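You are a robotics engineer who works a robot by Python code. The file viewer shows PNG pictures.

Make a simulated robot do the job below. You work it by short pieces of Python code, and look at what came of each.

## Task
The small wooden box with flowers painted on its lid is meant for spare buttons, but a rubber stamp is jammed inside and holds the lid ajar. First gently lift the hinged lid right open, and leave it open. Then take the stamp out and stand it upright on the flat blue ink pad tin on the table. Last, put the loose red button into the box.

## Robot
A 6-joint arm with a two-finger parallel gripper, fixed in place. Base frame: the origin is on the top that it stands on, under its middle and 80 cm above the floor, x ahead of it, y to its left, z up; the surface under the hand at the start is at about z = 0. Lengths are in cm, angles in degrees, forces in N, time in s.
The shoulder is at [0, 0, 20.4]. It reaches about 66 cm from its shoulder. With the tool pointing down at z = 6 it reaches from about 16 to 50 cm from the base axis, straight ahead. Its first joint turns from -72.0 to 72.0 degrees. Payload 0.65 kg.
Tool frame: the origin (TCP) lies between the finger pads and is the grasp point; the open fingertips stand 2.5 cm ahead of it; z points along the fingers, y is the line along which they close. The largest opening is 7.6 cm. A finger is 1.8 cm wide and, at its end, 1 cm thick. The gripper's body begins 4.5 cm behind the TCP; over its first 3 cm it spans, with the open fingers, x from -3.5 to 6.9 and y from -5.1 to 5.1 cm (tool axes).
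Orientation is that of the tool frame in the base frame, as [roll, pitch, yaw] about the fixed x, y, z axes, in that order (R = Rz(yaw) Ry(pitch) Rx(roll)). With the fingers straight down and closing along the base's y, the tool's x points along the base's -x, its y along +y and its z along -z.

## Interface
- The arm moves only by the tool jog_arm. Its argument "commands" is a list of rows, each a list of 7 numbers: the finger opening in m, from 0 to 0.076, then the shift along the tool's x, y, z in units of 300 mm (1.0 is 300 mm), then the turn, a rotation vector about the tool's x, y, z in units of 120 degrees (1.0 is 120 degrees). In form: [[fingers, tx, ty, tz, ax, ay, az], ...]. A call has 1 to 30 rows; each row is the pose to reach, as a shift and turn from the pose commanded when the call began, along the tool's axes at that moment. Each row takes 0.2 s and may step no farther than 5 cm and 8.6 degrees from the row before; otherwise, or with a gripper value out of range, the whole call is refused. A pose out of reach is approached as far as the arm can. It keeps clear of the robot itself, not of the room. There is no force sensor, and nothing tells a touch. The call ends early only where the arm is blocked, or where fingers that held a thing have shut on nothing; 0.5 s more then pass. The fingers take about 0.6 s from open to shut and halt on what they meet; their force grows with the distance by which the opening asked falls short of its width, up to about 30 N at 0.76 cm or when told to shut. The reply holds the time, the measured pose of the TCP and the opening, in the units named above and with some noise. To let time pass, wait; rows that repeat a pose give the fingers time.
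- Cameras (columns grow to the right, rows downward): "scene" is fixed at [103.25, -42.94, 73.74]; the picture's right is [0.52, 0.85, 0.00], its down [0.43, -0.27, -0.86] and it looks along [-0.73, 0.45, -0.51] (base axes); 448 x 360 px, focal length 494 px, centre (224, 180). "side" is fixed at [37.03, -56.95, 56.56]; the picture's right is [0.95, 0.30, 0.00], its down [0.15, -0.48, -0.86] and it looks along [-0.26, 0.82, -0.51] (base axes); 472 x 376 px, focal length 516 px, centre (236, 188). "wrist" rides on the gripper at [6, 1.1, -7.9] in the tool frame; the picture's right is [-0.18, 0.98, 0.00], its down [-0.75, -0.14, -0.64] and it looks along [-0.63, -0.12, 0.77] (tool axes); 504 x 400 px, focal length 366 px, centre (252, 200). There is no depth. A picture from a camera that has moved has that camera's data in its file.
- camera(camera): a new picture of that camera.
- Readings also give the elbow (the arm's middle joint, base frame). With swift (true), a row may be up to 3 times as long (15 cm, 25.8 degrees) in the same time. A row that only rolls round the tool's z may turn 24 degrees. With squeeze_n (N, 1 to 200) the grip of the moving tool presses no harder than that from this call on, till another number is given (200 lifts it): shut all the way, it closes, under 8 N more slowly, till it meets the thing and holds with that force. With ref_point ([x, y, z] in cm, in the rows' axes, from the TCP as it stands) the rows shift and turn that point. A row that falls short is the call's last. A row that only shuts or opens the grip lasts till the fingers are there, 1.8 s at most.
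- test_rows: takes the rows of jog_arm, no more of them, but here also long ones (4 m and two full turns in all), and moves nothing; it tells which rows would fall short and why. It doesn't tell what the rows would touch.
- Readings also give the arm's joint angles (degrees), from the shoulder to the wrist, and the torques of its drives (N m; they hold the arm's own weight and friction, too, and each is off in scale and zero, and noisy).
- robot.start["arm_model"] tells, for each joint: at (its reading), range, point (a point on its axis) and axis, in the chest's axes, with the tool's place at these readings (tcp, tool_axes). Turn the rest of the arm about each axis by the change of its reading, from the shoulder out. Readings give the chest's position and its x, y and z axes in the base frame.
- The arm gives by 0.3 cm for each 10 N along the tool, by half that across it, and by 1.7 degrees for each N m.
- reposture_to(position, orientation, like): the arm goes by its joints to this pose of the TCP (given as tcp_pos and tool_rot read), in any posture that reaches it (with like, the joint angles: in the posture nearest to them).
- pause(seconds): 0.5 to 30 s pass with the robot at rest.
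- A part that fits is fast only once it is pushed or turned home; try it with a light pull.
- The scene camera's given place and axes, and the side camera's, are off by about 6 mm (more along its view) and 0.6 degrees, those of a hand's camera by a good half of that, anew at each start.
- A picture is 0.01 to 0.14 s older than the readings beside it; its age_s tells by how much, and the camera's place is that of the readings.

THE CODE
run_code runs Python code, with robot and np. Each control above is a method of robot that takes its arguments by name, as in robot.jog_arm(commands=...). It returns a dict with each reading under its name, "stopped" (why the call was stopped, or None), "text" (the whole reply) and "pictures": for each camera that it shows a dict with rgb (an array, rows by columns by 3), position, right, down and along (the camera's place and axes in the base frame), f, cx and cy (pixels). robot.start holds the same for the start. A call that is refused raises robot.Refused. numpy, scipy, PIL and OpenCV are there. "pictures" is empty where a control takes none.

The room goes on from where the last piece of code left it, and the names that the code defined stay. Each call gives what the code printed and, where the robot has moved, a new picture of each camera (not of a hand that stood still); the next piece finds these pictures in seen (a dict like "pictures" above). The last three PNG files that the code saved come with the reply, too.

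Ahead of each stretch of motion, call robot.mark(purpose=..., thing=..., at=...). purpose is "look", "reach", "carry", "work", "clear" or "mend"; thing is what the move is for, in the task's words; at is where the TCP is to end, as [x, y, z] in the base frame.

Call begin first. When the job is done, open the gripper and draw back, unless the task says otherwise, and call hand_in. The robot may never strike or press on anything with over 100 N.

Request:
begin()

```text
The code runs in /workdir/runs/start0.
time: 0.0
tcp_pos: [23.7, -4.1, 38.74]
tool_rot: [180.0, -0.1, 180.0]
grip_width: 7.59
joint angles: [9.9, 2.5, 0.0, 41.2, 0.0, 90.0, -9.9]
joint torques: [-0.15, -3.56, -0.05, -3.14, 0.03, 0.04, 0.02]
elbow: [0.8, -0.36, 40.12]
chest position: [-0.09, -0.03, 20.32]
chest axes: [[1.0, -0.0002, 0.0], [0.0002, 1.0, 0.0], [0.0, 0.0, 1.0]]
at 0 s; pictures: scene, wrist, side
```

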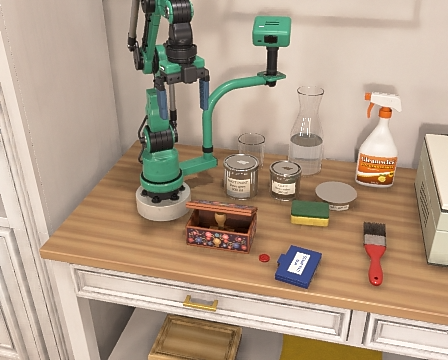

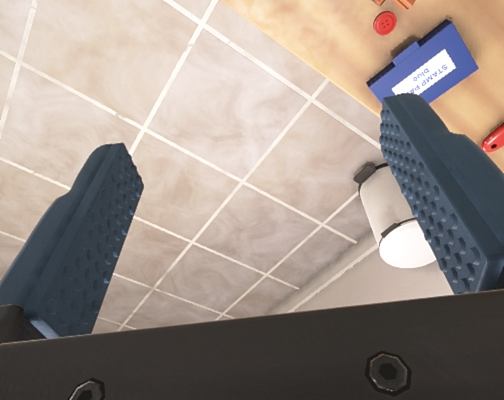

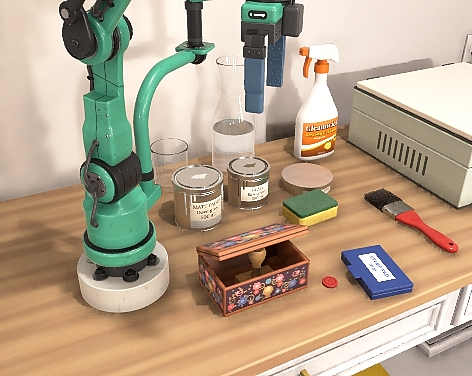

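```python
from PIL import Image
import cv2
print(robot.start.keys())
print(robot.start['arm_model'])
P=robot.start['pictures']
for k,v in P.items():
    print(k,{a:b for a,b in v.items() if a!='rgb'})
def crop(p,box,s,name):
    im=Image.fromarray(np.asarray(p['rgb']).astype(np.uint8)).crop(box)
    im=im.resize((im.width*s,im.height*s),Image.BICUBIC); im.save(name)
crop(P['scene'],(170,180,330,300),7,'a.png')
crop(P['side'],(180,200,350,330),7,'b.png')
```

```text
dict_keys(['stopped', 'text', 'time', 'tcp_pos', 'tool_rot', 'grip_width', 'joint angles', 'joint torques', 'elbow', 'chest position', 'chest axes', 'pictures', 'arm_model'])
{'at': [9.9, 2.52, 0.0, 41.23, -0.01, 90.0, -9.89], 'range': [[-69.0, 69.0], [-52.0, 84.0], [0.0, 0.0], [28.0, 167.0], [-164.0, 164.0], [-115.0, 115.0], [-172.0, 172.0]], 'point': [[0.0, 0.0, -10.4], [0.0, 0.0, 0.0], [0.26, -0.05, 6.0], [0.86, -0.15, 19.98], [13.85, -2.42, 35.02], [23.7, -4.14, 35.02], [23.7, -4.14, 29.12]], 'axis': [[0.0, 0.0, -1.0], [0.0, 0.0, 0.0], [0.0, 0.0, 0.0], [0.0, 0.0, 0.0], [0.9851, -0.1719, 0.0], [0.1719, 0.9851, -0.0001], [0.0, -0.0001, -1.0]], 'slides': [False, False, False, False, False, False, False], 'tcp': [23.7, -4.14, 18.42], 'tool_axes': [[-1.0, 0.0002, 0.0], [0.0002, 1.0, -0.0001], [0.0, -0.0001, -1.0]]}
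scene {'position': array([103.25, -42.94,  73.74]), 'right': array([0.5243, 0.8516, 0.    ]), 'down': array([ 0.4338, -0.2671, -0.8605]), 'along': array([-0.7328,  0.4511, -0.5094]), 'f': 494.5, 'cx': 224.0, 'cy': 180.0, 'age_s': 0.041}
wrist {'position': array([17.78, -3.06, 46.72]), 'right': array([1.843e-01, 9.828e-01, 2.000e-04]), 'down': array([ 0.7526, -0.1412,  0.6431]), 'along': array([ 0.6322, -0.1184, -0.7657]), 'f': 365.6, 'cx': 252.0, 'cy': 200.0, 'age_s': 0.021}
side {'position': array([ 37.03, -56.95,  56.56]), 'right': array([0.9532, 0.3022, 0.    ]), 'down': array([ 0.1527, -0.4817, -0.8629]), 'along': array([-0.2608,  0.8226, -0.5054]), 'f': 516.5, 'cx': 236.0, 'cy': 188.0, 'age_s': 0.032}
at 0 s; pictures: a.png, b.png
```

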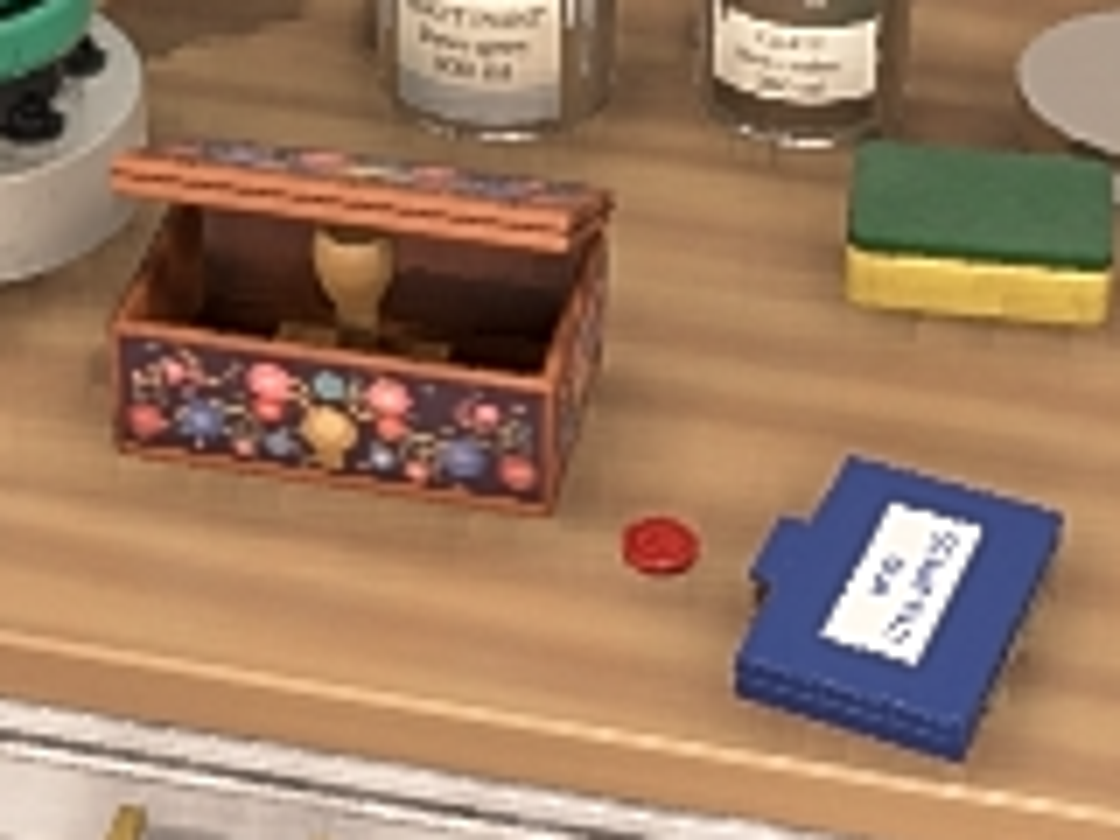

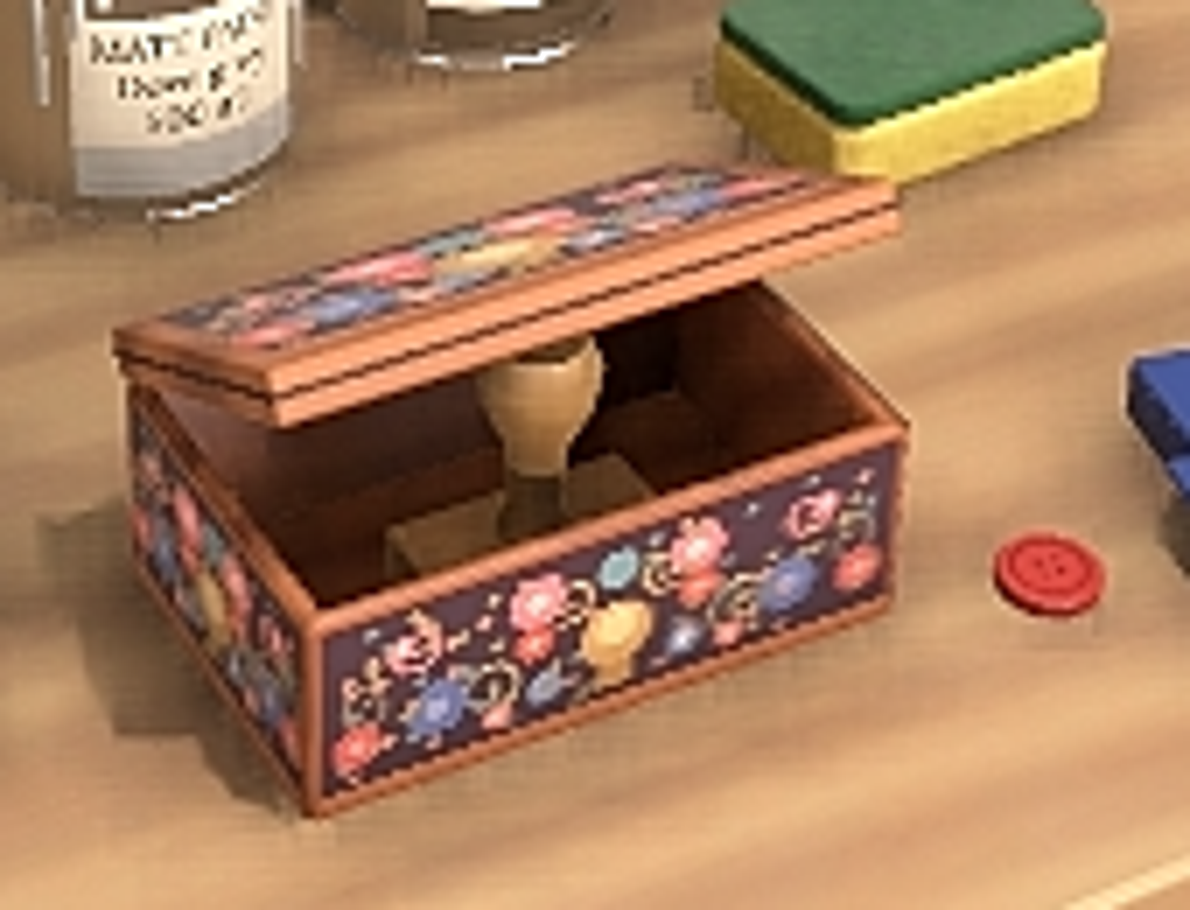

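```python
def ray(p,u,v):
    d=np.array(p['along'])+np.array(p['right'])*(u-p['cx'])/p['f']+np.array(p['down'])*(v-p['cy'])/p['f']
    return np.array(p['position'],float),d/np.linalg.norm(d)
def tri(*obs):
    A=np.zeros((3,3));b=np.zeros(3);R=[]
    for p,u,v in obs:
        o,d=ray(p,u,v);M=np.eye(3)-np.outer(d,d);A+=M;b+=M@o;R.append((o,M))
    x=np.linalg.solve(A,b)
    return x,[round(float(np.linalg.norm(M@(x-o))),2) for o,M in R]
def onz(p,u,v,z):
    o,d=ray(p,u,v);return o+d*(z-o[2])/d[2]
def proj(p,X):
    d=np.array(X,float)-p['position'];z=d@p['along']
    return np.array([p['cx']+p['f']*(d@p['right'])/z,p['cy']+p['f']*(d@p['down'])/z])
np.set_printoptions(precision=2,suppress=True)
S=lambda x,y:(P['scene'],170+x/7,180+y/7)
D=lambda x,y:(P['side'],180+x/7,200+y/7)
pts={'FLt':((112,322),(312,625)),'FLb':((120,452),(315,818)),'FRt':((556,383),(908,428)),'FRb':((550,514),(892,610)),
'lFLt':((113,160),(268,372)),'lFLb':((113,190),(277,427)),'lFRt':((570,212),(895,182)),'lFRb':((568,250),(900,235)),'lBRt':((610,192),(680,158)),
'btn':((660,543),(1050,570)),'knob':((353,255),(540,380)),'neck':((358,325),(535,480))}
T={}
for k,(a,b) in pts.items():
    T[k],e=tri(S(*a),D(*b));print(k,T[k],e, onz(*S(*a),0),onz(*D(*b),0))
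crop(P['scene'],(120,80,400,300),4,'a.png')
crop(P['side'],(140,120,440,330),4,'b.png')
crop(P['wrist'],(330,0,504,160),6,'c.png')
```

```text
FLt [17.39 -0.78  4.39] [0.28, 0.28] [11.58  2.2   0.  ] [15.91  3.54  0.  ]
FLb [17.38 -0.74 -1.22] [0.31, 0.31] [18.42 -1.1   0.  ] [17.96 -2.33  0.  ]
FRt [28.28  9.95  4.41] [0.41, 0.41] [23.02 13.81  0.  ] [27.74 14.92  0.  ]
FRb [28.32  9.84 -1.  ] [0.4, 0.4] [28.91  9.57  0.  ] [28.63  8.11  0.  ]
lFLt [16.15  0.21 10.04] [0.17, 0.17] [2.16 7.22 0.  ] [11.78 12.25  0.  ]
lFLb [16.39 -0.    8.93] [0.27, 0.27] [4.01 6.24 0.  ] [12.73 10.21  0.  ]
lFRt [27.37 10.97 10.37] [0.36, 0.36] [14.42 20.29  0.  ] [25.4  25.49  0.  ]
lFRb [27.61 10.76  9.1 ] [0.35, 0.35] [16.46 18.8   0.  ] [26.   23.05  0.  ]
lBRt [21.09 17.18  5.55] [0.22, 0.22] [14.09 22.36  0.  ] [19.49 24.85  0.  ]
btn [31.74 11.96 -0.69] [0.33, 0.33] [32.07 11.83  0.  ] [31.93 10.64  0.  ]
knob [20.24  7.05  5.94] [0.31, 0.31] [12.54 11.81  0.  ] [18.47 14.02  0.  ]
neck [20.12  7.3   2.82] [0.33, 0.33] [16.4   9.67  0.  ] [19.42 10.16  0.  ]
at 0 s; pictures: a.png, b.png, c.png
```

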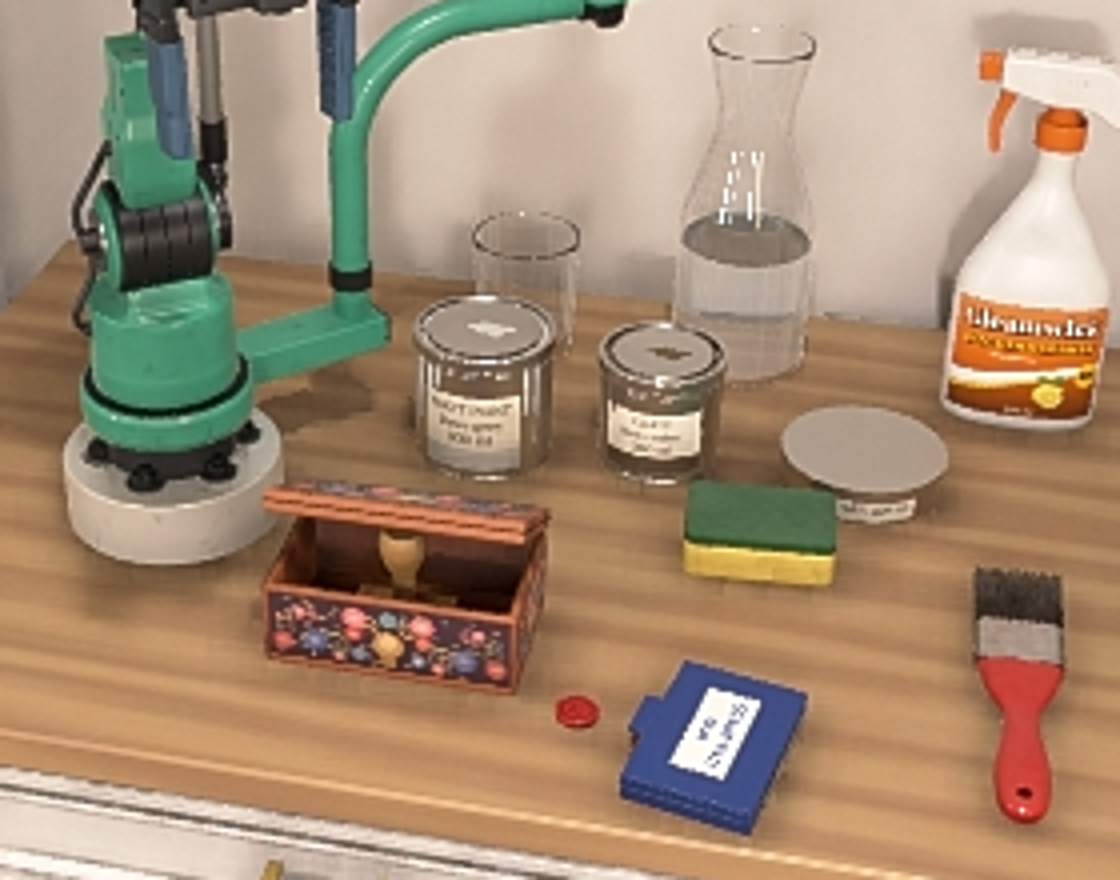

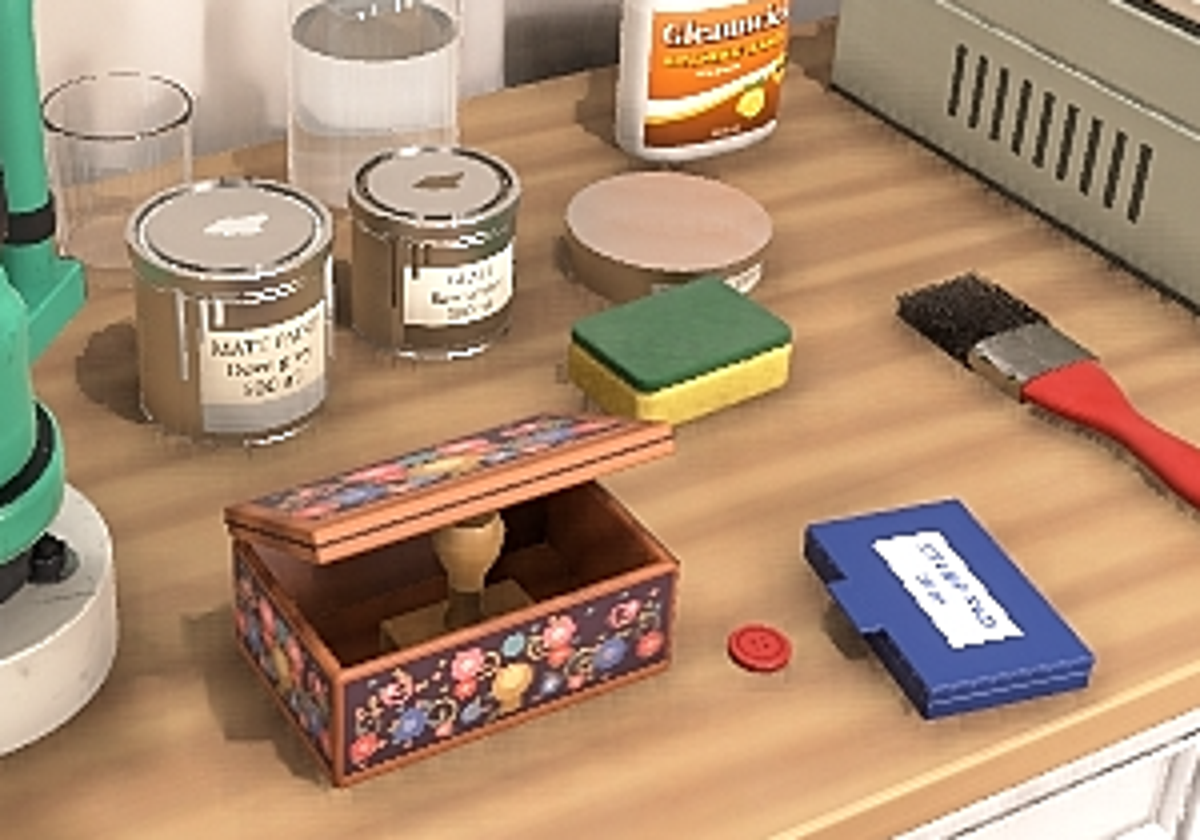

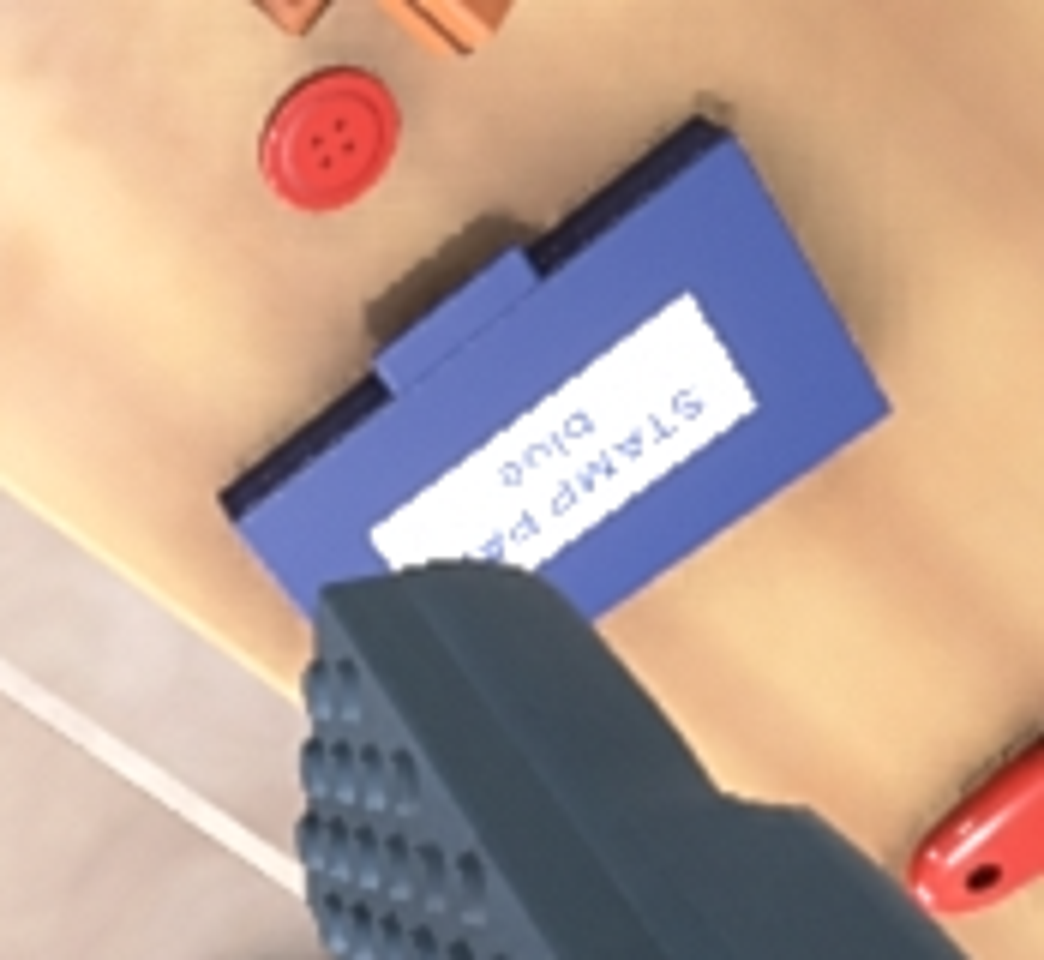

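```python
acc={k:[np.asarray(P[k]['rgb'],float)] for k in P}
for i in range(5):
    for k in P:
        r=robot.camera(camera=k); acc[k].append(np.asarray(r['pictures'][k]['rgb'],float))
P0={k:dict(P[k],rgb=np.mean(acc[k],0)) for k in P}
def multi(items,name):
    ims=[]
    for p,box,s in items:
        im=Image.fromarray(np.asarray(p['rgb']).astype(np.uint8)).crop(box); ims.append(im.resize((im.width*s,im.height*s),Image.BICUBIC))
    W=sum(i.width for i in ims);H=max(i.height for i in ims);o=Image.new('RGB',(W,H));x=0
    for i in ims:o.paste(i,(x,0));x+=i.width
    o.save(name)
multi([(P0['scene'],(145,40,220,130),8),(P0['side'],(230,0,310,120),8)],'a.png')
multi([(P0['scene'],(125,160,205,230),6),(P0['side'],(65,220,185,325),6)],'b.png')
for k in ['scene','side']:
    print(k,[proj(P[k],[23.7,-4.1+s*4.2,38.74-2.5]) for s in (-1,1)],proj(P[k],[0,0,0]))
print(r['text'])
```

```text
scene [array([159.1 , 118.91]), array([198.18, 109.84])] [158.49 206.83]
side [array([255.17, 111.76]), array([274.6,  86. ])] [126.21 283.41]
taken
at 0 s; pictures: a.png, b.png
```

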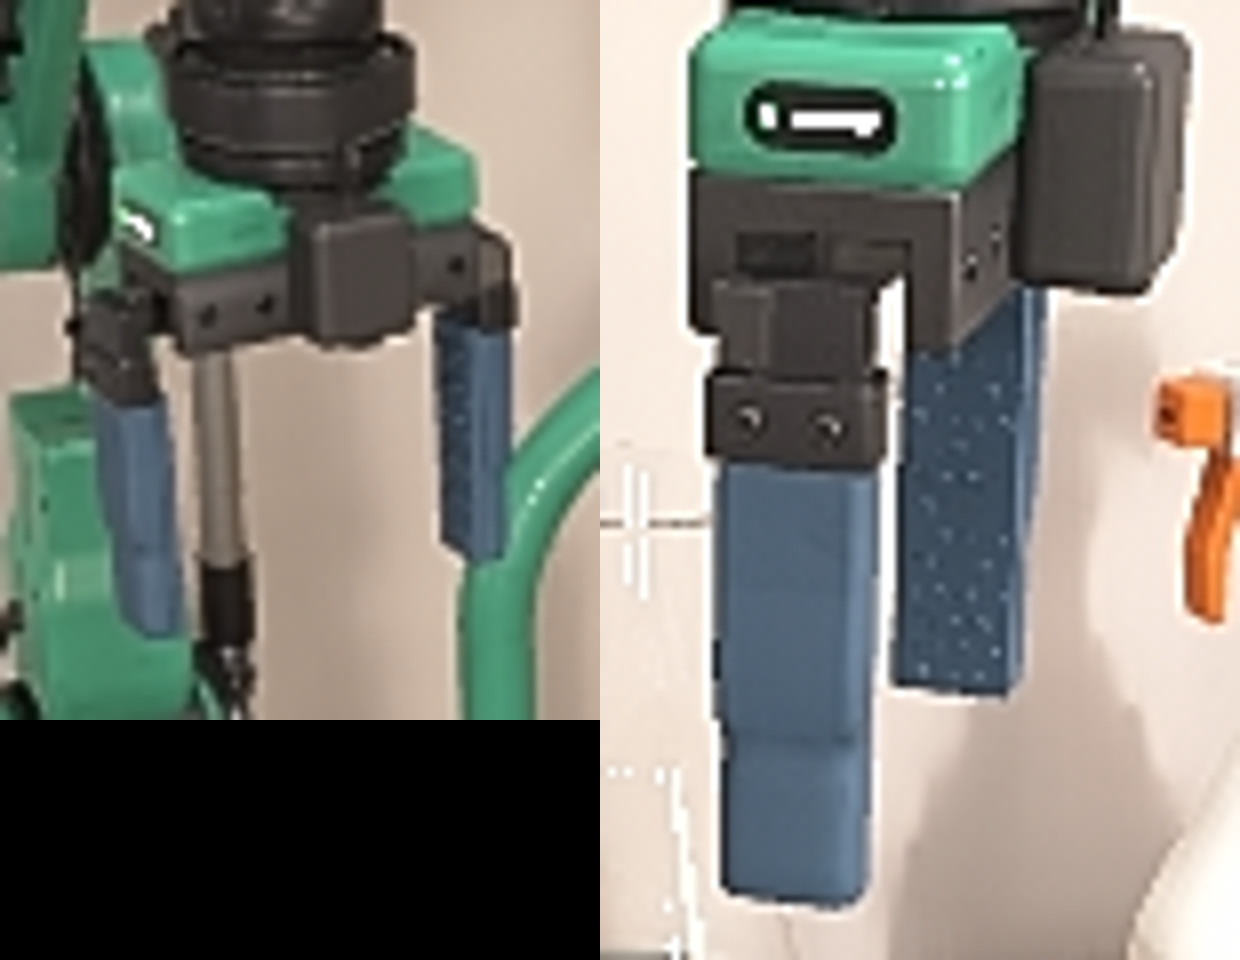

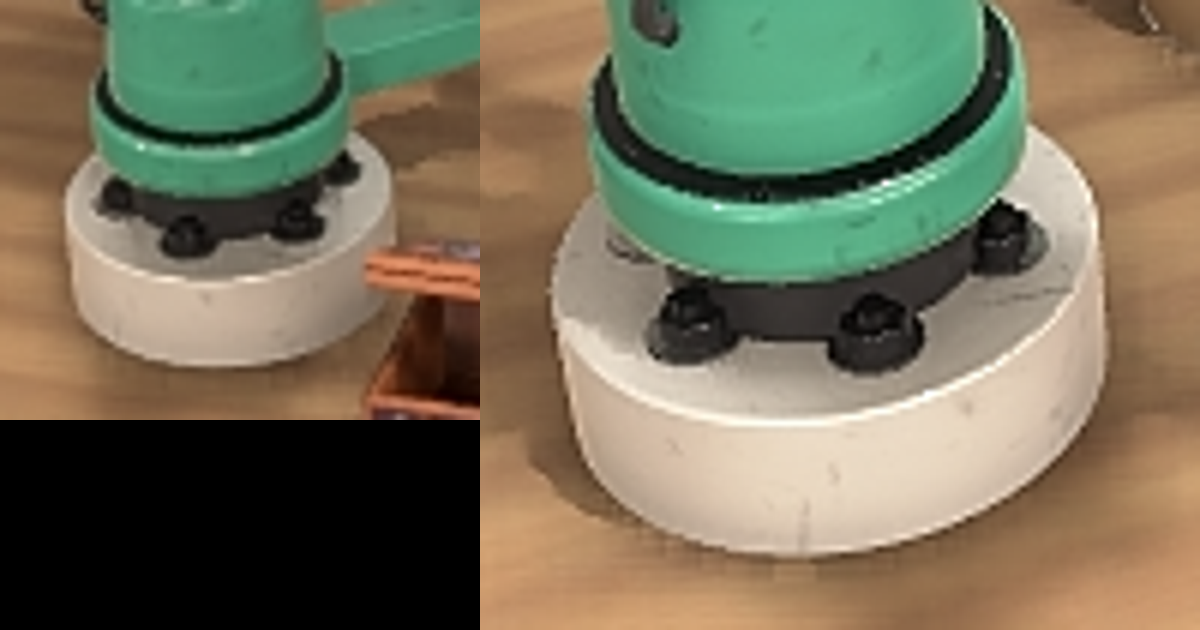

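```python
from scipy.optimize import least_squares
from scipy.spatial.transform import Rotation as Rot
def adj(p,x):
    R=Rot.from_rotvec(np.radians(x[3:6])).as_matrix()
    return dict(p,position=p['position']+x[:3],right=R@p['right'],down=R@p['down'],along=R@p['along'])
def adjw(p,x):
    B=np.array([p['right'],p['down'],p['along']]).T
    return adj(p,np.r_[B@x[:3],B@x[3:6]])
sc=lambda x,y:('scene',170+x/7,180+y/7)
sd=lambda x,y:('side',180+x/7,200+y/7)
sd4=lambda x,y:('side',140+x/4,120+y/4)
sc4=lambda x,y:('scene',120+x/4,80+y/4)
w0=lambda x,y:('w0',330+x/6,y/6)
OBS={k:[sc(*a),sd(*b)] for k,(a,b) in pts.items() if k not in('knob','neck')}
OBS['btn'].append(w0(332,142)); OBS['FRt'].append(w0(300,36))
OBS['pA']=[sc(850,456),sd4(805,528),w0(733,135)]
OBS['pB']=[sc(1063,514),sd4(958,499),w0(892,408)]
OBS['pC']=[sc(736,655),sd4(928,688),w0(240,522)]
OBS['pD']=[sc(967,722),sd4(1095,655)]
OBS['pCb']=[sc(736,692),sd4(926,719),w0(218,495)]
OBS['pDb']=[sc(962,760),sd4(1089,686)]
ZK={'FLb':0,'FRb':0,'pCb':0,'pDb':0}
tip=38.74-2.5
KN=[('side',230+(895-600)/8,686/8,[22.8,-0.3,tip]),('side',230+(1008-600)/8,697/8,[24.6,-0.3,tip]),
    ('side',230+(790-600)/8,902/8,[23.7,-8.8,tip]),
    ('scene',145+442/8,40+543/8,[22.8,-0.3,tip]),('scene',145+472/8,40+567/8,[24.6,-0.3,tip]),('scene',145+181/8,40+632/8,[24.6,-7.9,tip])]
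CIR=[('scene',125+x/6,160+y/6,1) for x,y in [(66,210),(150,275),(210,282),(290,272),(392,190),(370,145)]]+\
    [('scene',125+x/6,160+y/6,0) for x,y in [(120,350),(210,368),(300,355),(360,325)]]+\
    [('side',65+(x-480)/6,220+y/6,1) for x,y in [(553,285),(580,355),(660,408),(780,425),(900,405),(1010,355),(1080,280),(1098,225),(1070,160),(570,230)]]+\
    [('side',65+(x-480)/6,220+y/6,0) for x,y in [(590,465),(660,530),(800,556),(930,535),(1040,470),(1095,390)]]
WP={'w0':P0['wrist']}
def cams(x):
    C={'scene':adjw(P0['scene'],x[:6]),'side':adjw(P0['side'],x[6:12])}
    for k in WP:C[k]=adjw(WP[k],x[12:18])
    return C
def BA():
    names=list(OBS)
    def res(x):
        C=cams(x);r=list(x[:6]/[.5,.5,.9,.5,.5,.5])+list(x[6:12]/[.5,.5,.9,.5,.5,.5])+list(x[12:18]/.3)
        for i,k in enumerate(names):
            X=x[20+3*i:23+3*i]
            for c,u,v in OBS[k]: r+=list((proj(C[c],X)-[u,v])/(0.6 if c[0]=='s' else 1.0))
            if k in ZK:r.append((X[2]-ZK[k])/0.1)
        for c,u,v,X in KN:r+=list((proj(C[c],X)-[u,v])/(1.0 if c[0]=='s' else 2.5))
        for c,u,v,t in CIR:r.append((np.linalg.norm(onz(C[c],u,v,x[19]*t)[:2])-x[18])/0.2)
        return np.array(r)
    C=cams(np.zeros(18))
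    x0=np.r_[np.zeros(18),7,4,np.concatenate([tri(*[(C[c],u,v) for c,u,v in OBS[k]])[0] for k in names])]
    s=least_squares(res,x0,loss='soft_l1');x=s.x
    print(s.cost,len(s.fun),x[:6],x[6:12],x[12:18],x[18:20]);C=cams(x)
    T={k:x[20+3*i:23+3*i] for i,k in enumerate(names)}
    for k in names:print(k,T[k],[np.round(np.linalg.norm(proj(C[c],T[k])-[u,v]),1).item() for c,u,v in OBS[k]])
    print([proj(C[c],X)-[u,v] for c,u,v,X in KN])
    return x[:18],C,T
XC,C,T=BA()
for k in('knob','neck'):print(k,tri((C['scene'],*sc(*pts[k][0])[1:]),(C['side'],*sd(*pts[k][1])[1:])))
print('BLt',onz(C['side'],*sd(125,378)[1:],T['FLt'][2]),'BLb',onz(C['side'],*sd(135,570)[1:],0))
print('can1',tri((C['scene'],*sc4(485,328)[1:]),(C['side'],*sd4(231,226)[1:])))
print('can2',tri((C['scene'],*sc4(663,352)[1:]),(C['side'],*sd4(434,183)[1:])))
```

```text
6.323021560542758 136 [-0.12  0.16 -0.31 -0.06 -0.57  0.27] [ 0.06  0.07 -0.13 -0.04 -0.02 -0.28] [ 0.01 -0.17  0.05  0.12 -0.05 -0.06] [7.12 4.41]
FLt [18.13 -2.54  5.5 ] [0.0, 0.0]
FLb [18.15 -2.53  0.01] [0.1, 0.0]
FRt [28.7   8.17  5.27] [0.6, 0.3, 0.3]
FRb [28.77  8.04  0.  ] [0.3, 0.2]
lFLt [16.88 -1.52 11.04] [0.5, 0.3]
lFLb [17.14 -1.76  9.92] [0.1, 0.1]
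lFRt [27.77  9.26 11.11] [0.4, 0.3]
lFRb [28.01  9.04  9.87] [0.4, 0.2]
lBRt [21.63 15.23  6.49] [0.4, 0.3]
btn [32.07 10.2   0.26] [0.1, 0.2, 0.3]
pA [32.9  17.32  1.41] [0.1, 0.4, 0.6]
pB [39.02 21.37  1.47] [0.3, 0.2, 0.3]
pC [38.91  8.21  1.56] [0.4, 0.3, 0.5]
pD [45.08 12.27  1.56] [0.1, 0.1]
pCb [39.01  8.17  0.01] [0.1, 0.1, 0.3]
pDb [45.1  12.21  0.01] [0.1, 0.1]
[array([-0.43, -0.06]), array([0.39, 0.2 ]), array([ 0.06, -0.04]), array([-0.75, -0.13]), array([-0.04, -0.13]), array([1.05, 0.22])]
knob (array([20.86,  5.22,  6.91]), [0.03, 0.03])
neck (array([20.76,  5.44,  3.87]), [0.03, 0.03])
BLt [11.35  4.07  5.5 ] BLb [11.49  3.86  0.  ]
can1 (array([ 4.59, 21.61,  9.27]), [0.01, 0.01])
can2 (array([11.63, 31.47,  7.78]), [0.02, 0.02])
at 0 s; pictures: none, as the robot has not moved
```

```python
Z=np.array([0,0,1.])
ang=np.radians(45.0);U=np.array([np.cos(ang),np.sin(ang),0]);N=np.array([np.sin(ang),-np.cos(ang),0])
H=np.array([16.79,9.44,5.4])
def bx(X):d=np.array(X)-H;return np.array([d@U,d@N,d[2]])
e=lambda t:np.cos(np.radians(t))*N+np.sin(np.radians(t))*Z
m=lambda t:-np.sin(np.radians(t))*N+np.cos(np.radians(t))*Z
def Rphi(f):return np.array([-U,m(f),-e(f)]).T
print(np.linalg.det(Rphi(50)))
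cur=dict(p=np.array([23.7,-4.13,38.78]),R=np.diag([-1.,1,-1]),w=7.6)
def rows(poses):
    return [[float(np.clip(w/100,0,0.076))]+list(map(float,cur['R'].T@(p-cur['p'])/30))+list(map(float,np.degrees(Rot.from_matrix(cur['R'].T@R).as_rotvec())/120)) for p,R,w in poses]
def go(poses,**kw):
    r=robot.jog_arm(commands=rows(poses),**kw)
    p,R,w=poses[-1];cur.update(p=np.array(p),R=R,w=w)
    print(r['text']);print('aim',p,Rot.from_matrix(R).as_euler('xyz',degrees=True),'stopped',r['stopped'])
    return r
def slerp(A,B,s):return A@Rot.from_rotvec(Rot.from_matrix(A.T@B).as_rotvec()*s).as_matrix()
sm=lambda s:(lambda s:s*s*(3-2*s))(float(np.clip(s,0,1)))
from math import comb
def bez(ctrl,R1,w1,n,start=None,rs=(0,1),ws=(0,1)):
    p0,R0,w0_=start if start else (cur['p'],cur['R'],cur['w'])
    c=[p0]+[np.array(x,float) for x in ctrl];k=len(c)-1
    ts=np.linspace(0,1,400);Q=np.array([sum(comb(k,i)*t**i*(1-t)**(k-i)*c[i] for i in range(k+1)) for t in ts])
    L=np.r_[0,np.cumsum(np.linalg.norm(np.diff(Q,axis=0),axis=1))];out=[]
    for i in range(1,n+1):
        s=sm(i/n);p=np.array([np.interp(s*L[-1],L,Q[:,j]) for j in range(3)])
        out.append((p,slerp(R0,R1,sm((i/n-rs[0])/(rs[1]-rs[0]))),w0_+(w1-w0_)*sm((i/n-ws[0])/(ws[1]-ws[0]))))
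    return out
def steps(poses):
    a=[(cur['p'],cur['R'],0)]+poses
    print('max step',max(np.linalg.norm(x[0]-y[0]) for x,y in zip(a,a[1:])),max(np.degrees(Rot.from_matrix(x[1].T@y[1]).magnitude()) for x,y in zip(a,a[1:])))
def lidpose(th,phi,w,rho=7.8,gap=0,u=3.0):
    tipp=H+u*U+rho*e(th)-gap*m(th)
    return (tipp+2.5*e(phi)+w/2*m(phi),Rphi(phi),w)
for k in T:print(k,bx(T[k]))
g=lidpose(28.6,48,2.7,gap=0.6)
pre=(g[0]+4.0*e(40),g[1],2.7)
path=bez([pre[0]+6*e(48)+2*Z,pre[0]],pre[1],2.7,12);steps(path)
print(pre[0],g[0])
print(robot.test_rows(commands=rows(path+[g]+[lidpose(t,48+(t-28.6)*0.7,2.7) for t in range(30,121,10)]))['text'])
```

```text
1.0
FLt [-7.52  9.42  0.1 ]
FLb [-7.5   9.42 -5.39]
FRt [ 7.52  9.32 -0.13]
FRb [ 7.48  9.46 -5.4 ]
lFLt [-7.69  7.82  5.64]
lFLb [-7.67  8.16  4.52]
lFRt [7.63 7.89 5.71]
lFRb [7.66 8.22 4.47]
lBRt [ 7.52 -0.67  1.09]
btn [11.35 10.27 -5.14]
pA [16.96  5.82 -3.99]
pB [24.15  7.28 -3.93]
pC [14.77 16.51 -3.84]
pD [22.   18.   -3.84]
pCb [14.81 16.6  -5.39]
pDb [21.97 18.06 -5.39]
max step 3.3002211598910685 7.529568527060623
[26.6   3.88 13.94] [24.43  6.04 11.37]
would fall short: row 10, 11, 12, 13, 14 (row 10: joint 5 at its end (1 is at the shoulder); short by 2.1 cm and 6.0 degrees; another posture of the arm reaches the last pose)
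at 0 s; pictures: scene, wrist, side
```

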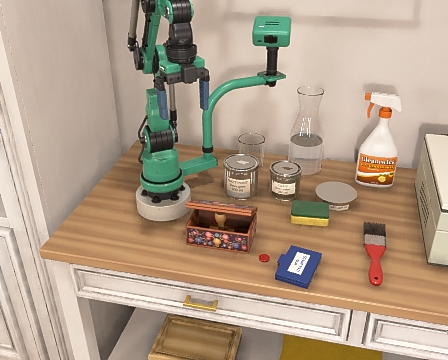

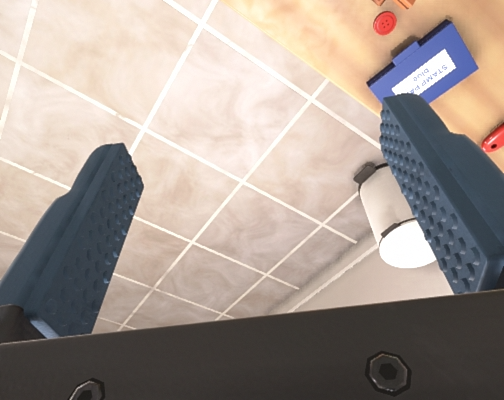

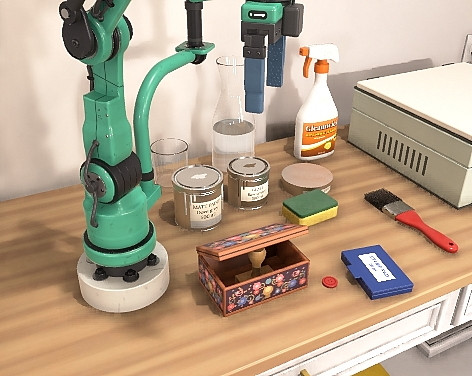

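```python
def ik(p,R):
    W=p-16.6*R[:,2]-[0,0,20.32];r=np.hypot(*W[:2]);d=np.linalg.norm(W);L2=np.hypot(23.18,15.04)
    a=np.arctan2(W[2],r)+np.arccos((400+d*d-L2*L2)/(40*d));E=20*np.array([np.cos(a),np.sin(a)])
    b=np.arctan2(W[2]-E[1],r-E[0]);f=b-np.arctan2(15.04,23.18);F=np.r_[W[:2]/r*np.cos(f),np.sin(f)]
    return np.degrees([-np.arctan2(W[1],W[0]),np.pi/2-a,a-b,np.arccos(F@R[:,2])])
print(ik(cur['p'],cur['R']))
def lidpose(th,phi,w,rho=7.8,gap=0,u=2.8,psi=0):
    R=Rphi(phi)@Rot.from_euler('y',-psi,degrees=True).as_matrix()
    tipp=H+u*U+rho*e(th)-gap*m(th)
    return (tipp-2.5*R[:,2]+w/2*m(phi),R,w)
for phi in(48,52,56,60):
  for psi in(0,8,15):
    g=lidpose(28.6,phi,2.8,gap=0.6,psi=psi);print(phi,psi,ik(g[0]+3.5*e(32),g[1]),ik(*g[:2]))
for t,f in[(50,62),(70,78),(90,92),(105,100)]:
    g=lidpose(t,f,2.8);print(t,g[0],ik(*g[:2]))
print(ik(np.array([20.85,5.25,7.5]),Rphi(90)),ik(np.array([39,14.8,9]),Rphi(90)),ik(np.array([20.85,5.25,4]),Rphi(90)))
print('post',tri((C['scene'],207.5,149),(C['side'],148,174)),'cam',tri((C['scene'],271,76),(C['side'],194,46)))
```

```text
[ 9.89  2.59 54.33 90.1 ]
48 0 [ 6.71 28.93 87.34 68.28] [ 3.43 25.81 96.06 62.62]
48 8 [10.23 24.82 93.29 65.2 ] [  7.03  21.64 102.01  59.85]
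48 15 [13.34 21.5  98.51 63.17] [ 10.24  18.31 107.21  58.18]
52 0 [ 5.57 25.77 89.86 64.84] [ 2.12 22.65 98.41 59.27]
52 8 [ 9.13 21.56 95.79 61.72] [  5.75  18.33 104.38  56.43]
52 15 [ 12.3   18.17 100.98  59.72] [  9.01  14.89 109.59  54.77]
56 0 [ 4.3  22.66 92.39 61.4 ] [  0.67  19.55 100.75  55.9 ]
56 8 [ 7.91 18.32 98.31 58.19] [  4.33  15.05 106.76  52.95]
56 15 [ 11.15  14.85 103.48  56.2 ] [  7.64  11.48 111.98  51.31]
60 0 [ 2.92 19.59 94.91 57.95] [ -0.92  16.52 103.07  52.52]
60 8 [  6.56  15.11 100.83  54.63] [  2.75  11.83 109.12  49.44]
60 15 [  9.87  11.55 105.99  52.62] [  6.12   8.11 114.36  47.76]
50 [22.27  7.92 14.24] [ -4.95   7.6  106.41  54.83]
70 [20.06 10.13 15.47] [-18.88  -7.27 115.09  45.56]
90 [17.72 12.47 15.65] [-36.65 -14.59 120.2   41.16]
105 [16.06 14.13 15.15] [-49.06 -14.45 121.68  41.51]
[-14.13  -2.53 128.43  21.13] [-20.78  49.4   56.85  40.77] [-14.13   5.85 129.37  11.8 ]
post (array([-2.22, 15.01, 12.09]), [0.01, 0.01]) cam (array([-0.27, 34.09, 29.97]), [0.19, 0.19])
at 0 s; pictures: none, as the robot has not moved
```

```python
def ik(p,R):
    W=p-16.6*R[:,2]-[0,0,20.32];r0=np.hypot(*W[:2]);r=r0-10;d=np.hypot(r,W[2])
    a=np.arctan2(W[2],r);h=np.arccos(d/40);F=np.r_[W[:2]/r0,0]
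    return np.degrees([-np.arctan2(W[1],W[0]),np.pi/2-a-h,np.pi/2-a+h,np.arccos(F@R[:,2])])
print(ik(cur['p'],cur['R']))
PHI0,PSI0,W0=54,10,2.9
g=lidpose(28.6,PHI0,W0,gap=0.6,psi=PSI0)
pre=(g[0]+3.5*e(30),g[1],W0)
path=bez([pre[0]+3*e(40)+5*Z,pre[0]],pre[1],W0,12);steps(path)
for q in path+[g]:print(q[0],ik(*q[:2]))
def arc(t,w=W0):
    s=np.clip((t-28.6)/(92-28.6),0,1)
    return lidpose(t,PHI0+(95-PHI0)*s+max(0,t-92)*0.7,w,psi=PSI0*(1-s))
A=[arc(t) for t in range(30,111,10)]
for q in A:print(q[0],ik(*q[:2]))
print(robot.test_rows(commands=rows(path+[g]+A))['text'])
```

```text
[ 9.89  2.64 41.06 90.  ]
max step 3.3423395427596367 6.853820559276408
[23.8  -3.96 38.29] [ 9.95  1.41 43.24 90.23]
[24.07 -3.51 36.92] [10.11 -1.33 48.77 90.92]
[24.46 -2.82 34.84] [10.31 -4.2  56.33 92.11]
[24.92 -1.97 32.24] [10.5  -6.26 65.19 93.85]
[25.39 -1.   29.27] [10.6  -6.92 74.97 96.11]
[25.81  0.   26.11] [10.58 -5.82 85.41 98.79]
[26.13  0.99 22.94] [ 10.42  -2.85  96.14 101.71]
[26.31  1.9  19.92] [ 10.16   1.69 106.59 104.64]
[26.32  2.67 17.25] [  9.87   7.03 116.03 107.35]
[26.17  3.25 15.11] [  9.63  12.06 123.67 109.61]
[25.95  3.61 13.71] [  9.5   15.66 128.77 111.15]
[25.85  3.73 13.2 ] [  9.47  16.99 130.62 111.72]
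[23.7   5.87 11.45] [  5.94  15.37 138.28 109.88]
[23.41  6.18 12.15] [  5.02  12.2  135.78 108.96]
[22.68  7.   13.28] [  0.51   2.97 129.02 103.79]
[21.82  7.96 14.22] [ -5.07  -5.48 122.46  98.75]
[20.86  9.02 14.94] [-11.84 -12.66 116.65  94.23]
[19.82 10.16 15.43] [-19.82 -18.09 112.18  90.76]
[18.73 11.34 15.65] [-28.79 -21.27 109.69  88.95]
[17.62 12.55 15.6 ] [-38.25 -21.86 109.62  89.25]
[16.48 13.71 15.27] [-47.94 -21.13 111.67  90.54]
[15.37 14.82 14.67] [-57.23 -17.69 116.35  93.67]
every row is in reach
at 0 s; pictures: scene, wrist, side
```

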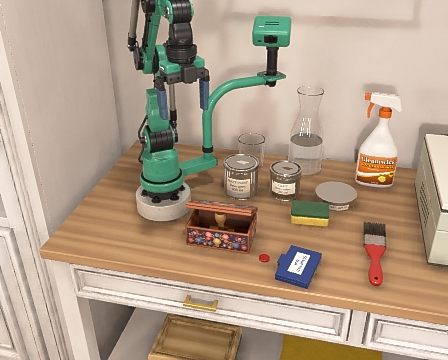

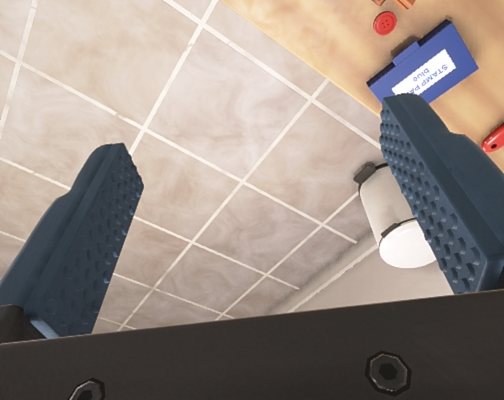

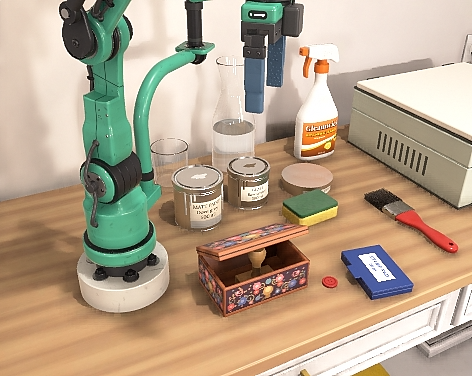

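```python
L=9.4
def lidpose(th,phi,w,d=1.6,gap=0,u=2.8,psi=0):
    R=Rphi(phi)@Rot.from_euler('y',-psi,degrees=True).as_matrix()
    edge=H+u*U+L*e(th)
    return (edge-(2.5-d)*R[:,2]+(w/2-gap)*m(phi),R,w)
W0=3.3
g=lidpose(28.6,PHI0,W0,gap=0.5,psi=PSI0)
pre=lidpose(28.6,PHI0,W0,d=-1.8,gap=0.8,psi=PSI0)
path=bez([pre[0]-5*pre[1][:,2],pre[0]],pre[1],W0,12,rs=(0,0.95));steps(path)
print(robot.test_rows(commands=rows(path+[g]))['text'])
robot.mark(purpose='reach',thing='hinged lid of the wooden box',at=[float(x) for x in g[0]])
r=go(path)
```

```text
max step 3.268641584028231 7.254330977167467
every row is in reach
time: 2.9
tcp_pos: [25.23, 3.8, 13.87]
tool_rot: [143.5, 8.0, -141.0]
grip_width: 3.28
joint angles: [9.6, 14.3, 0.0, 129.3, 30.9, 111.8, -45.2]
joint torques: [0.36, -5.47, -0.03, -3.36, 0.21, 0.26, -0.02]
elbow: [4.83, -0.77, 39.85]
joints allow a turn about the tool's z of: [210.0, -120.0]
chest position: [-0.09, -0.03, 20.32]
chest axes: [[1.0, 0.0, 0.0], [0.0, 1.0, 0.0], [0.0, 0.0, 1.0]]
aim [25.35  3.78 13.83] [ 143.58    8.08 -140.92] stopped None
at 3 s; pictures: scene, wrist, side
```

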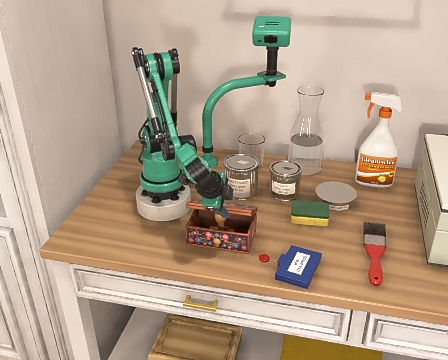

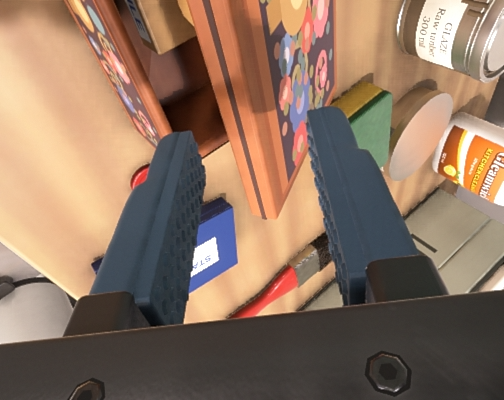

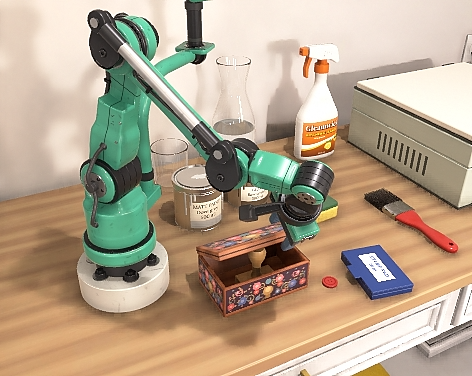

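```python
P1=dict(seen)
def cal(k,p):return adjw(p,{'scene':XC[:6],'side':XC[6:12],'wrist':XC[12:18]}[k])
def overlay(p,segs,box,s,name=None):
    im=Image.fromarray(np.asarray(p['rgb']).astype(np.uint8)).crop(box);a=np.array(im.resize((im.width*s,im.height*s),Image.BICUBIC))
    for A,B,col in segs:
        q=[A+(B-A)*t for t in np.linspace(0,1,12)];q=[((proj(p,x)-box[:2])*s).astype(int) for x in q if (x-p['position'])@p['along']>1]
        for i,j in zip(q,q[1:]):cv2.line(a,tuple(map(int,i)),tuple(map(int,j)),col,1,cv2.LINE_AA)
    if name:Image.fromarray(a).save(name)
    return a
def cub(o,a,b,c,col):
    S=[]
    for x,y,z in((a,b,c),(b,c,a),(c,a,b)):
        for i in(0,1):
            for j in(0,1):S.append((o+i*y+j*z,o+i*y+j*z+x,col))
    return S
def model(th):return cub(H-7.5*U,15*U,L*N,-5.4*Z,(0,255,0))+cub(H-7.55*U,15.1*U,L*e(th),1.3*m(th),(0,255,255))
def fing():
    p,R,w=cur['p'],cur['R'],cur['w'];return sum([cub(p+R@[-.9,s*w/2,2.5],R@[1.8,0,0],R@[0,s,0],R@[0,0,-2.5],(255,255,0)) for s in(-1,1)],[])
overlay(cal('wrist',P1['wrist']),model(28.6)+fing(),(0,0,400,300),3,'a.png');
```

```text
at 3 s; pictures: a.png
```

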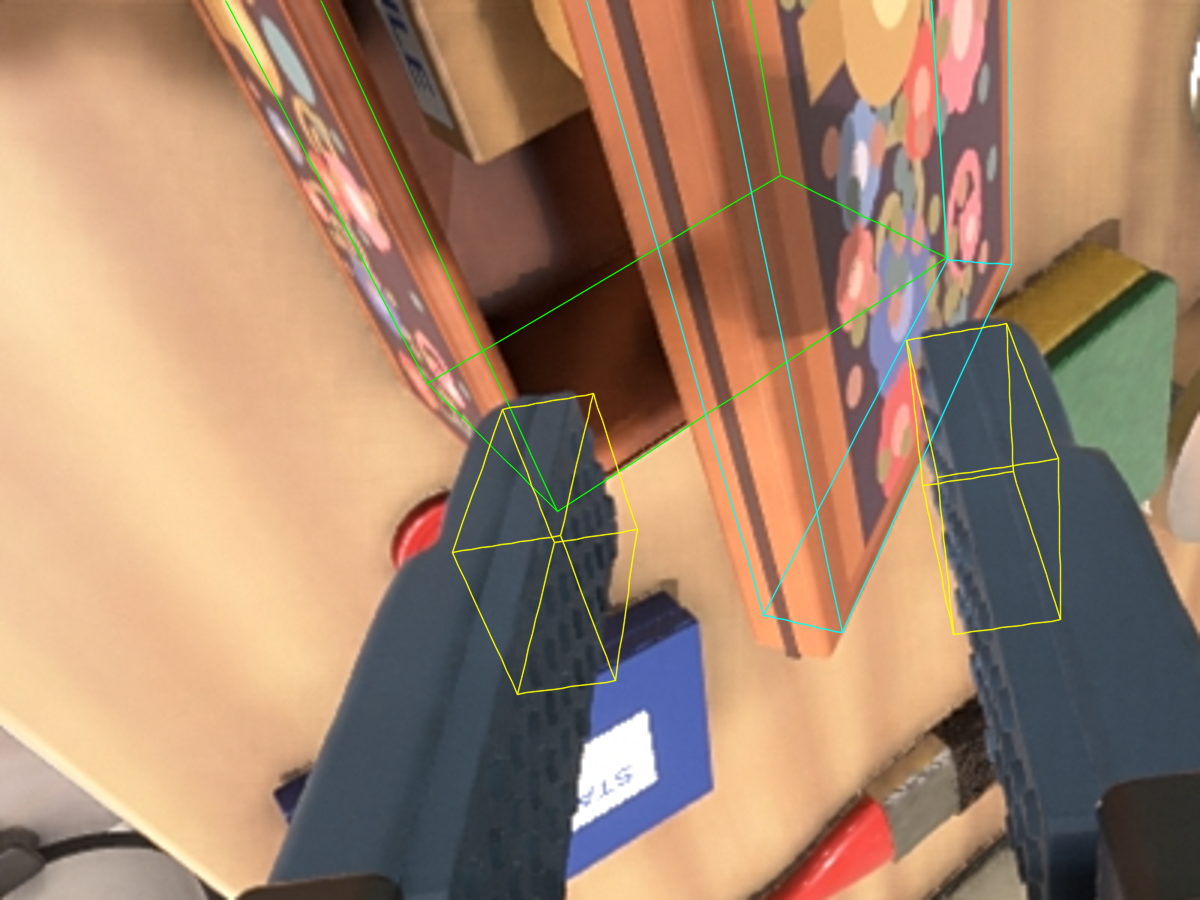

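```python
WP['w1']=P1['wrist']
OBS['lFRt'].append(('w1',832/3,657/3));OBS['lFRb'].append(('w1',757/3,645/3));OBS['lBRt'].append(('w1',1012/3,265/3));OBS['FRb'].append(('w1',408/3,388/3))
OBS['pA'].append(('w1',697/3,618/3));OBS['pB'].append(('w1',714/3,788/3))
XC,C,T=BA()
for k in T:print(k,bx(T[k]))
```

```text
8.818766072487147 148 [-0.17  0.13 -0.26 -0.09 -0.56  0.38] [-0.01  0.02 -0.16 -0.09  0.04 -0.2 ] [ 0.03 -0.37  0.52  0.06  0.02 -0.02] [7.12 4.41]
FLt [18.14 -2.59  5.51] [0.0, 0.0]
FLb [18.15 -2.57  0.01] [0.1, 0.1]
FRt [28.75  8.06  5.31] [0.6, 0.3, 0.2]
FRb [28.79  7.91  0.01] [0.4, 0.1, 0.3]
lFLt [16.89 -1.56 11.05] [0.5, 0.3]
lFLb [17.15 -1.8   9.93] [0.1, 0.1]
lFRt [27.73  9.3  11.03] [0.4, 0.5, 0.2]
lFRb [28.15  8.82 10.06] [0.4, 0.8, 0.3]
lBRt [21.68 15.15  6.52] [0.5, 0.2, 0.1]
btn [32.12 10.1   0.29] [0.1, 0.1, 0.1]
pA [32.96 17.16  1.42] [0.2, 0.4, 0.6, 0.3]
pB [39.06 21.22  1.48] [0.2, 0.3, 0.5, 0.1]
pC [38.92  8.14  1.54] [0.4, 0.2, 0.5]
pD [45.1  12.15  1.57] [0.1, 0.1]
pCb [39.02  8.1   0.01] [0.1, 0.1, 0.2]
pDb [45.12 12.09  0.01] [0.2, 0.1]
[array([-0.56, -0.07]), array([0.25, 0.17]), array([0.05, 0.03]), array([-0.78, -0.21]), array([-0.06, -0.22]), array([1.04, 0.21])]
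FLt [-7.55  9.46  0.11]
FLb [-7.53  9.46 -5.39]
FRt [ 7.48  9.43 -0.09]
FRb [ 7.4   9.56 -5.39]
lFLt [-7.71  7.85  5.65]
lFLb [-7.69  8.2   4.53]
lFRt [7.64 7.83 5.63]
lFRb [7.59 8.48 4.66]
lBRt [ 7.5  -0.58  1.12]
btn [11.3  10.37 -5.11]
pA [16.89  5.97 -3.98]
pB [24.07  7.42 -3.92]
pC [14.73 16.57 -3.86]
pD [21.94 18.1  -3.83]
pCb [14.77 16.67 -5.39]
pDb [21.91 18.16 -5.39]
at 3 s; pictures: none, as the robot has not moved
```

```python
H=H+0.05*N;L=9.6
g=lidpose(28.8,PHI0,W0,gap=0.45,psi=PSI0)
r=go(bez([g[0]],g[1],W0,4))
```

```text
time: 4.1
tcp_pos: [24.28, 5.56, 11.54]
tool_rot: [143.5, 8.0, -141.0]
grip_width: 3.28
joint angles: [6.3, 16.7, 0.0, 137.8, 32.0, 110.1, -42.2]
joint torques: [-0.32, -4.7, -0.05, -3.07, 0.35, 0.19, 0.06]
elbow: [5.57, -0.49, 39.58]
joints allow a turn about the tool's z of: [210.0, -130.0]
chest position: [-0.09, -0.03, 20.32]
chest axes: [[1.0, 0.0, 0.0], [0.0, 1.0, 0.0], [0.0, 0.0, 1.0]]
aim [24.33  5.64 11.45] [ 143.58    8.08 -140.92] stopped None
at 4 s; pictures: scene, wrist, side
```

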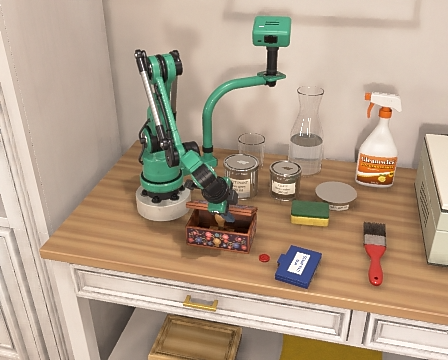

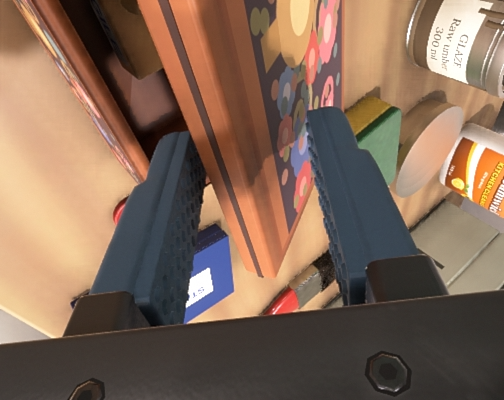

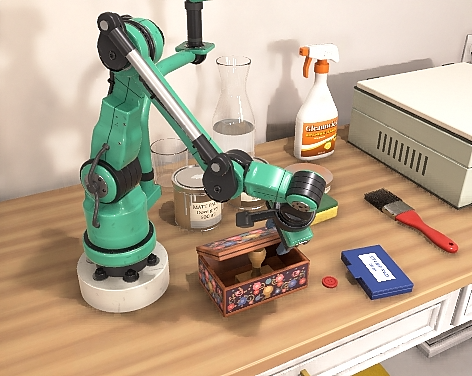

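```python
def arc(t,w=None):
    s=np.clip((t-28.8)/(88-28.8),0,1);dl=(PHI0-28.8)*(1-s)
    return lidpose(t,t+dl,w or W0+(2.1-W0)*s,psi=PSI0*(1-s))
n=17;path=[]
for i in range(1,n+1):
    t=26.1+(88-26.1)*sm(i/n)
    path.append(arc(t) if t>=28.8 else lidpose(28.8,PHI0,W0,gap=0.45*(28.8-t)/2.7,psi=PSI0))
steps(path);print(robot.test_rows(commands=rows(path))['text'])
robot.mark(purpose='work',thing='hinged lid of the wooden box',at=[float(x) for x in path[-1][0]])
r=go(path)
Q={k:robot.camera(camera=k)['pictures'][k] for k in('side','wrist')}
overlay(cal('wrist',Q['wrist']),model(88),(0,0,504,400),2,'a.png');overlay(cal('side',Q['side']),model(88),(160,130,330,330),5,'b.png');
```

```text
max step 0.8937835410686349 3.2658827249575046
every row is in reach
time: 7.8
tcp_pos: [18.35, 11.84, 15.9]
tool_rot: [178.0, 0.1, -135.1]
grip_width: 2.22
joint angles: [-31.3, -20.1, 0.0, 109.3, 2.0, 90.4, -13.6]
joint torques: [0.07, -1.78, -0.04, -3.98, 0.14, 0.03, 0.0]
elbow: [-5.87, -3.6, 39.17]
joints allow a turn about the tool's z of: [180.0, -150.0]
chest position: [-0.09, -0.03, 20.32]
chest axes: [[1.0, 0.0, 0.0], [0.0, 1.0, 0.0], [0.0, 0.0, 1.0]]
aim [18.32 11.87 15.93] [ 178.    0. -135.] stopped None
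at 8 s; pictures: scene, wrist, side, a.png, b.png
```

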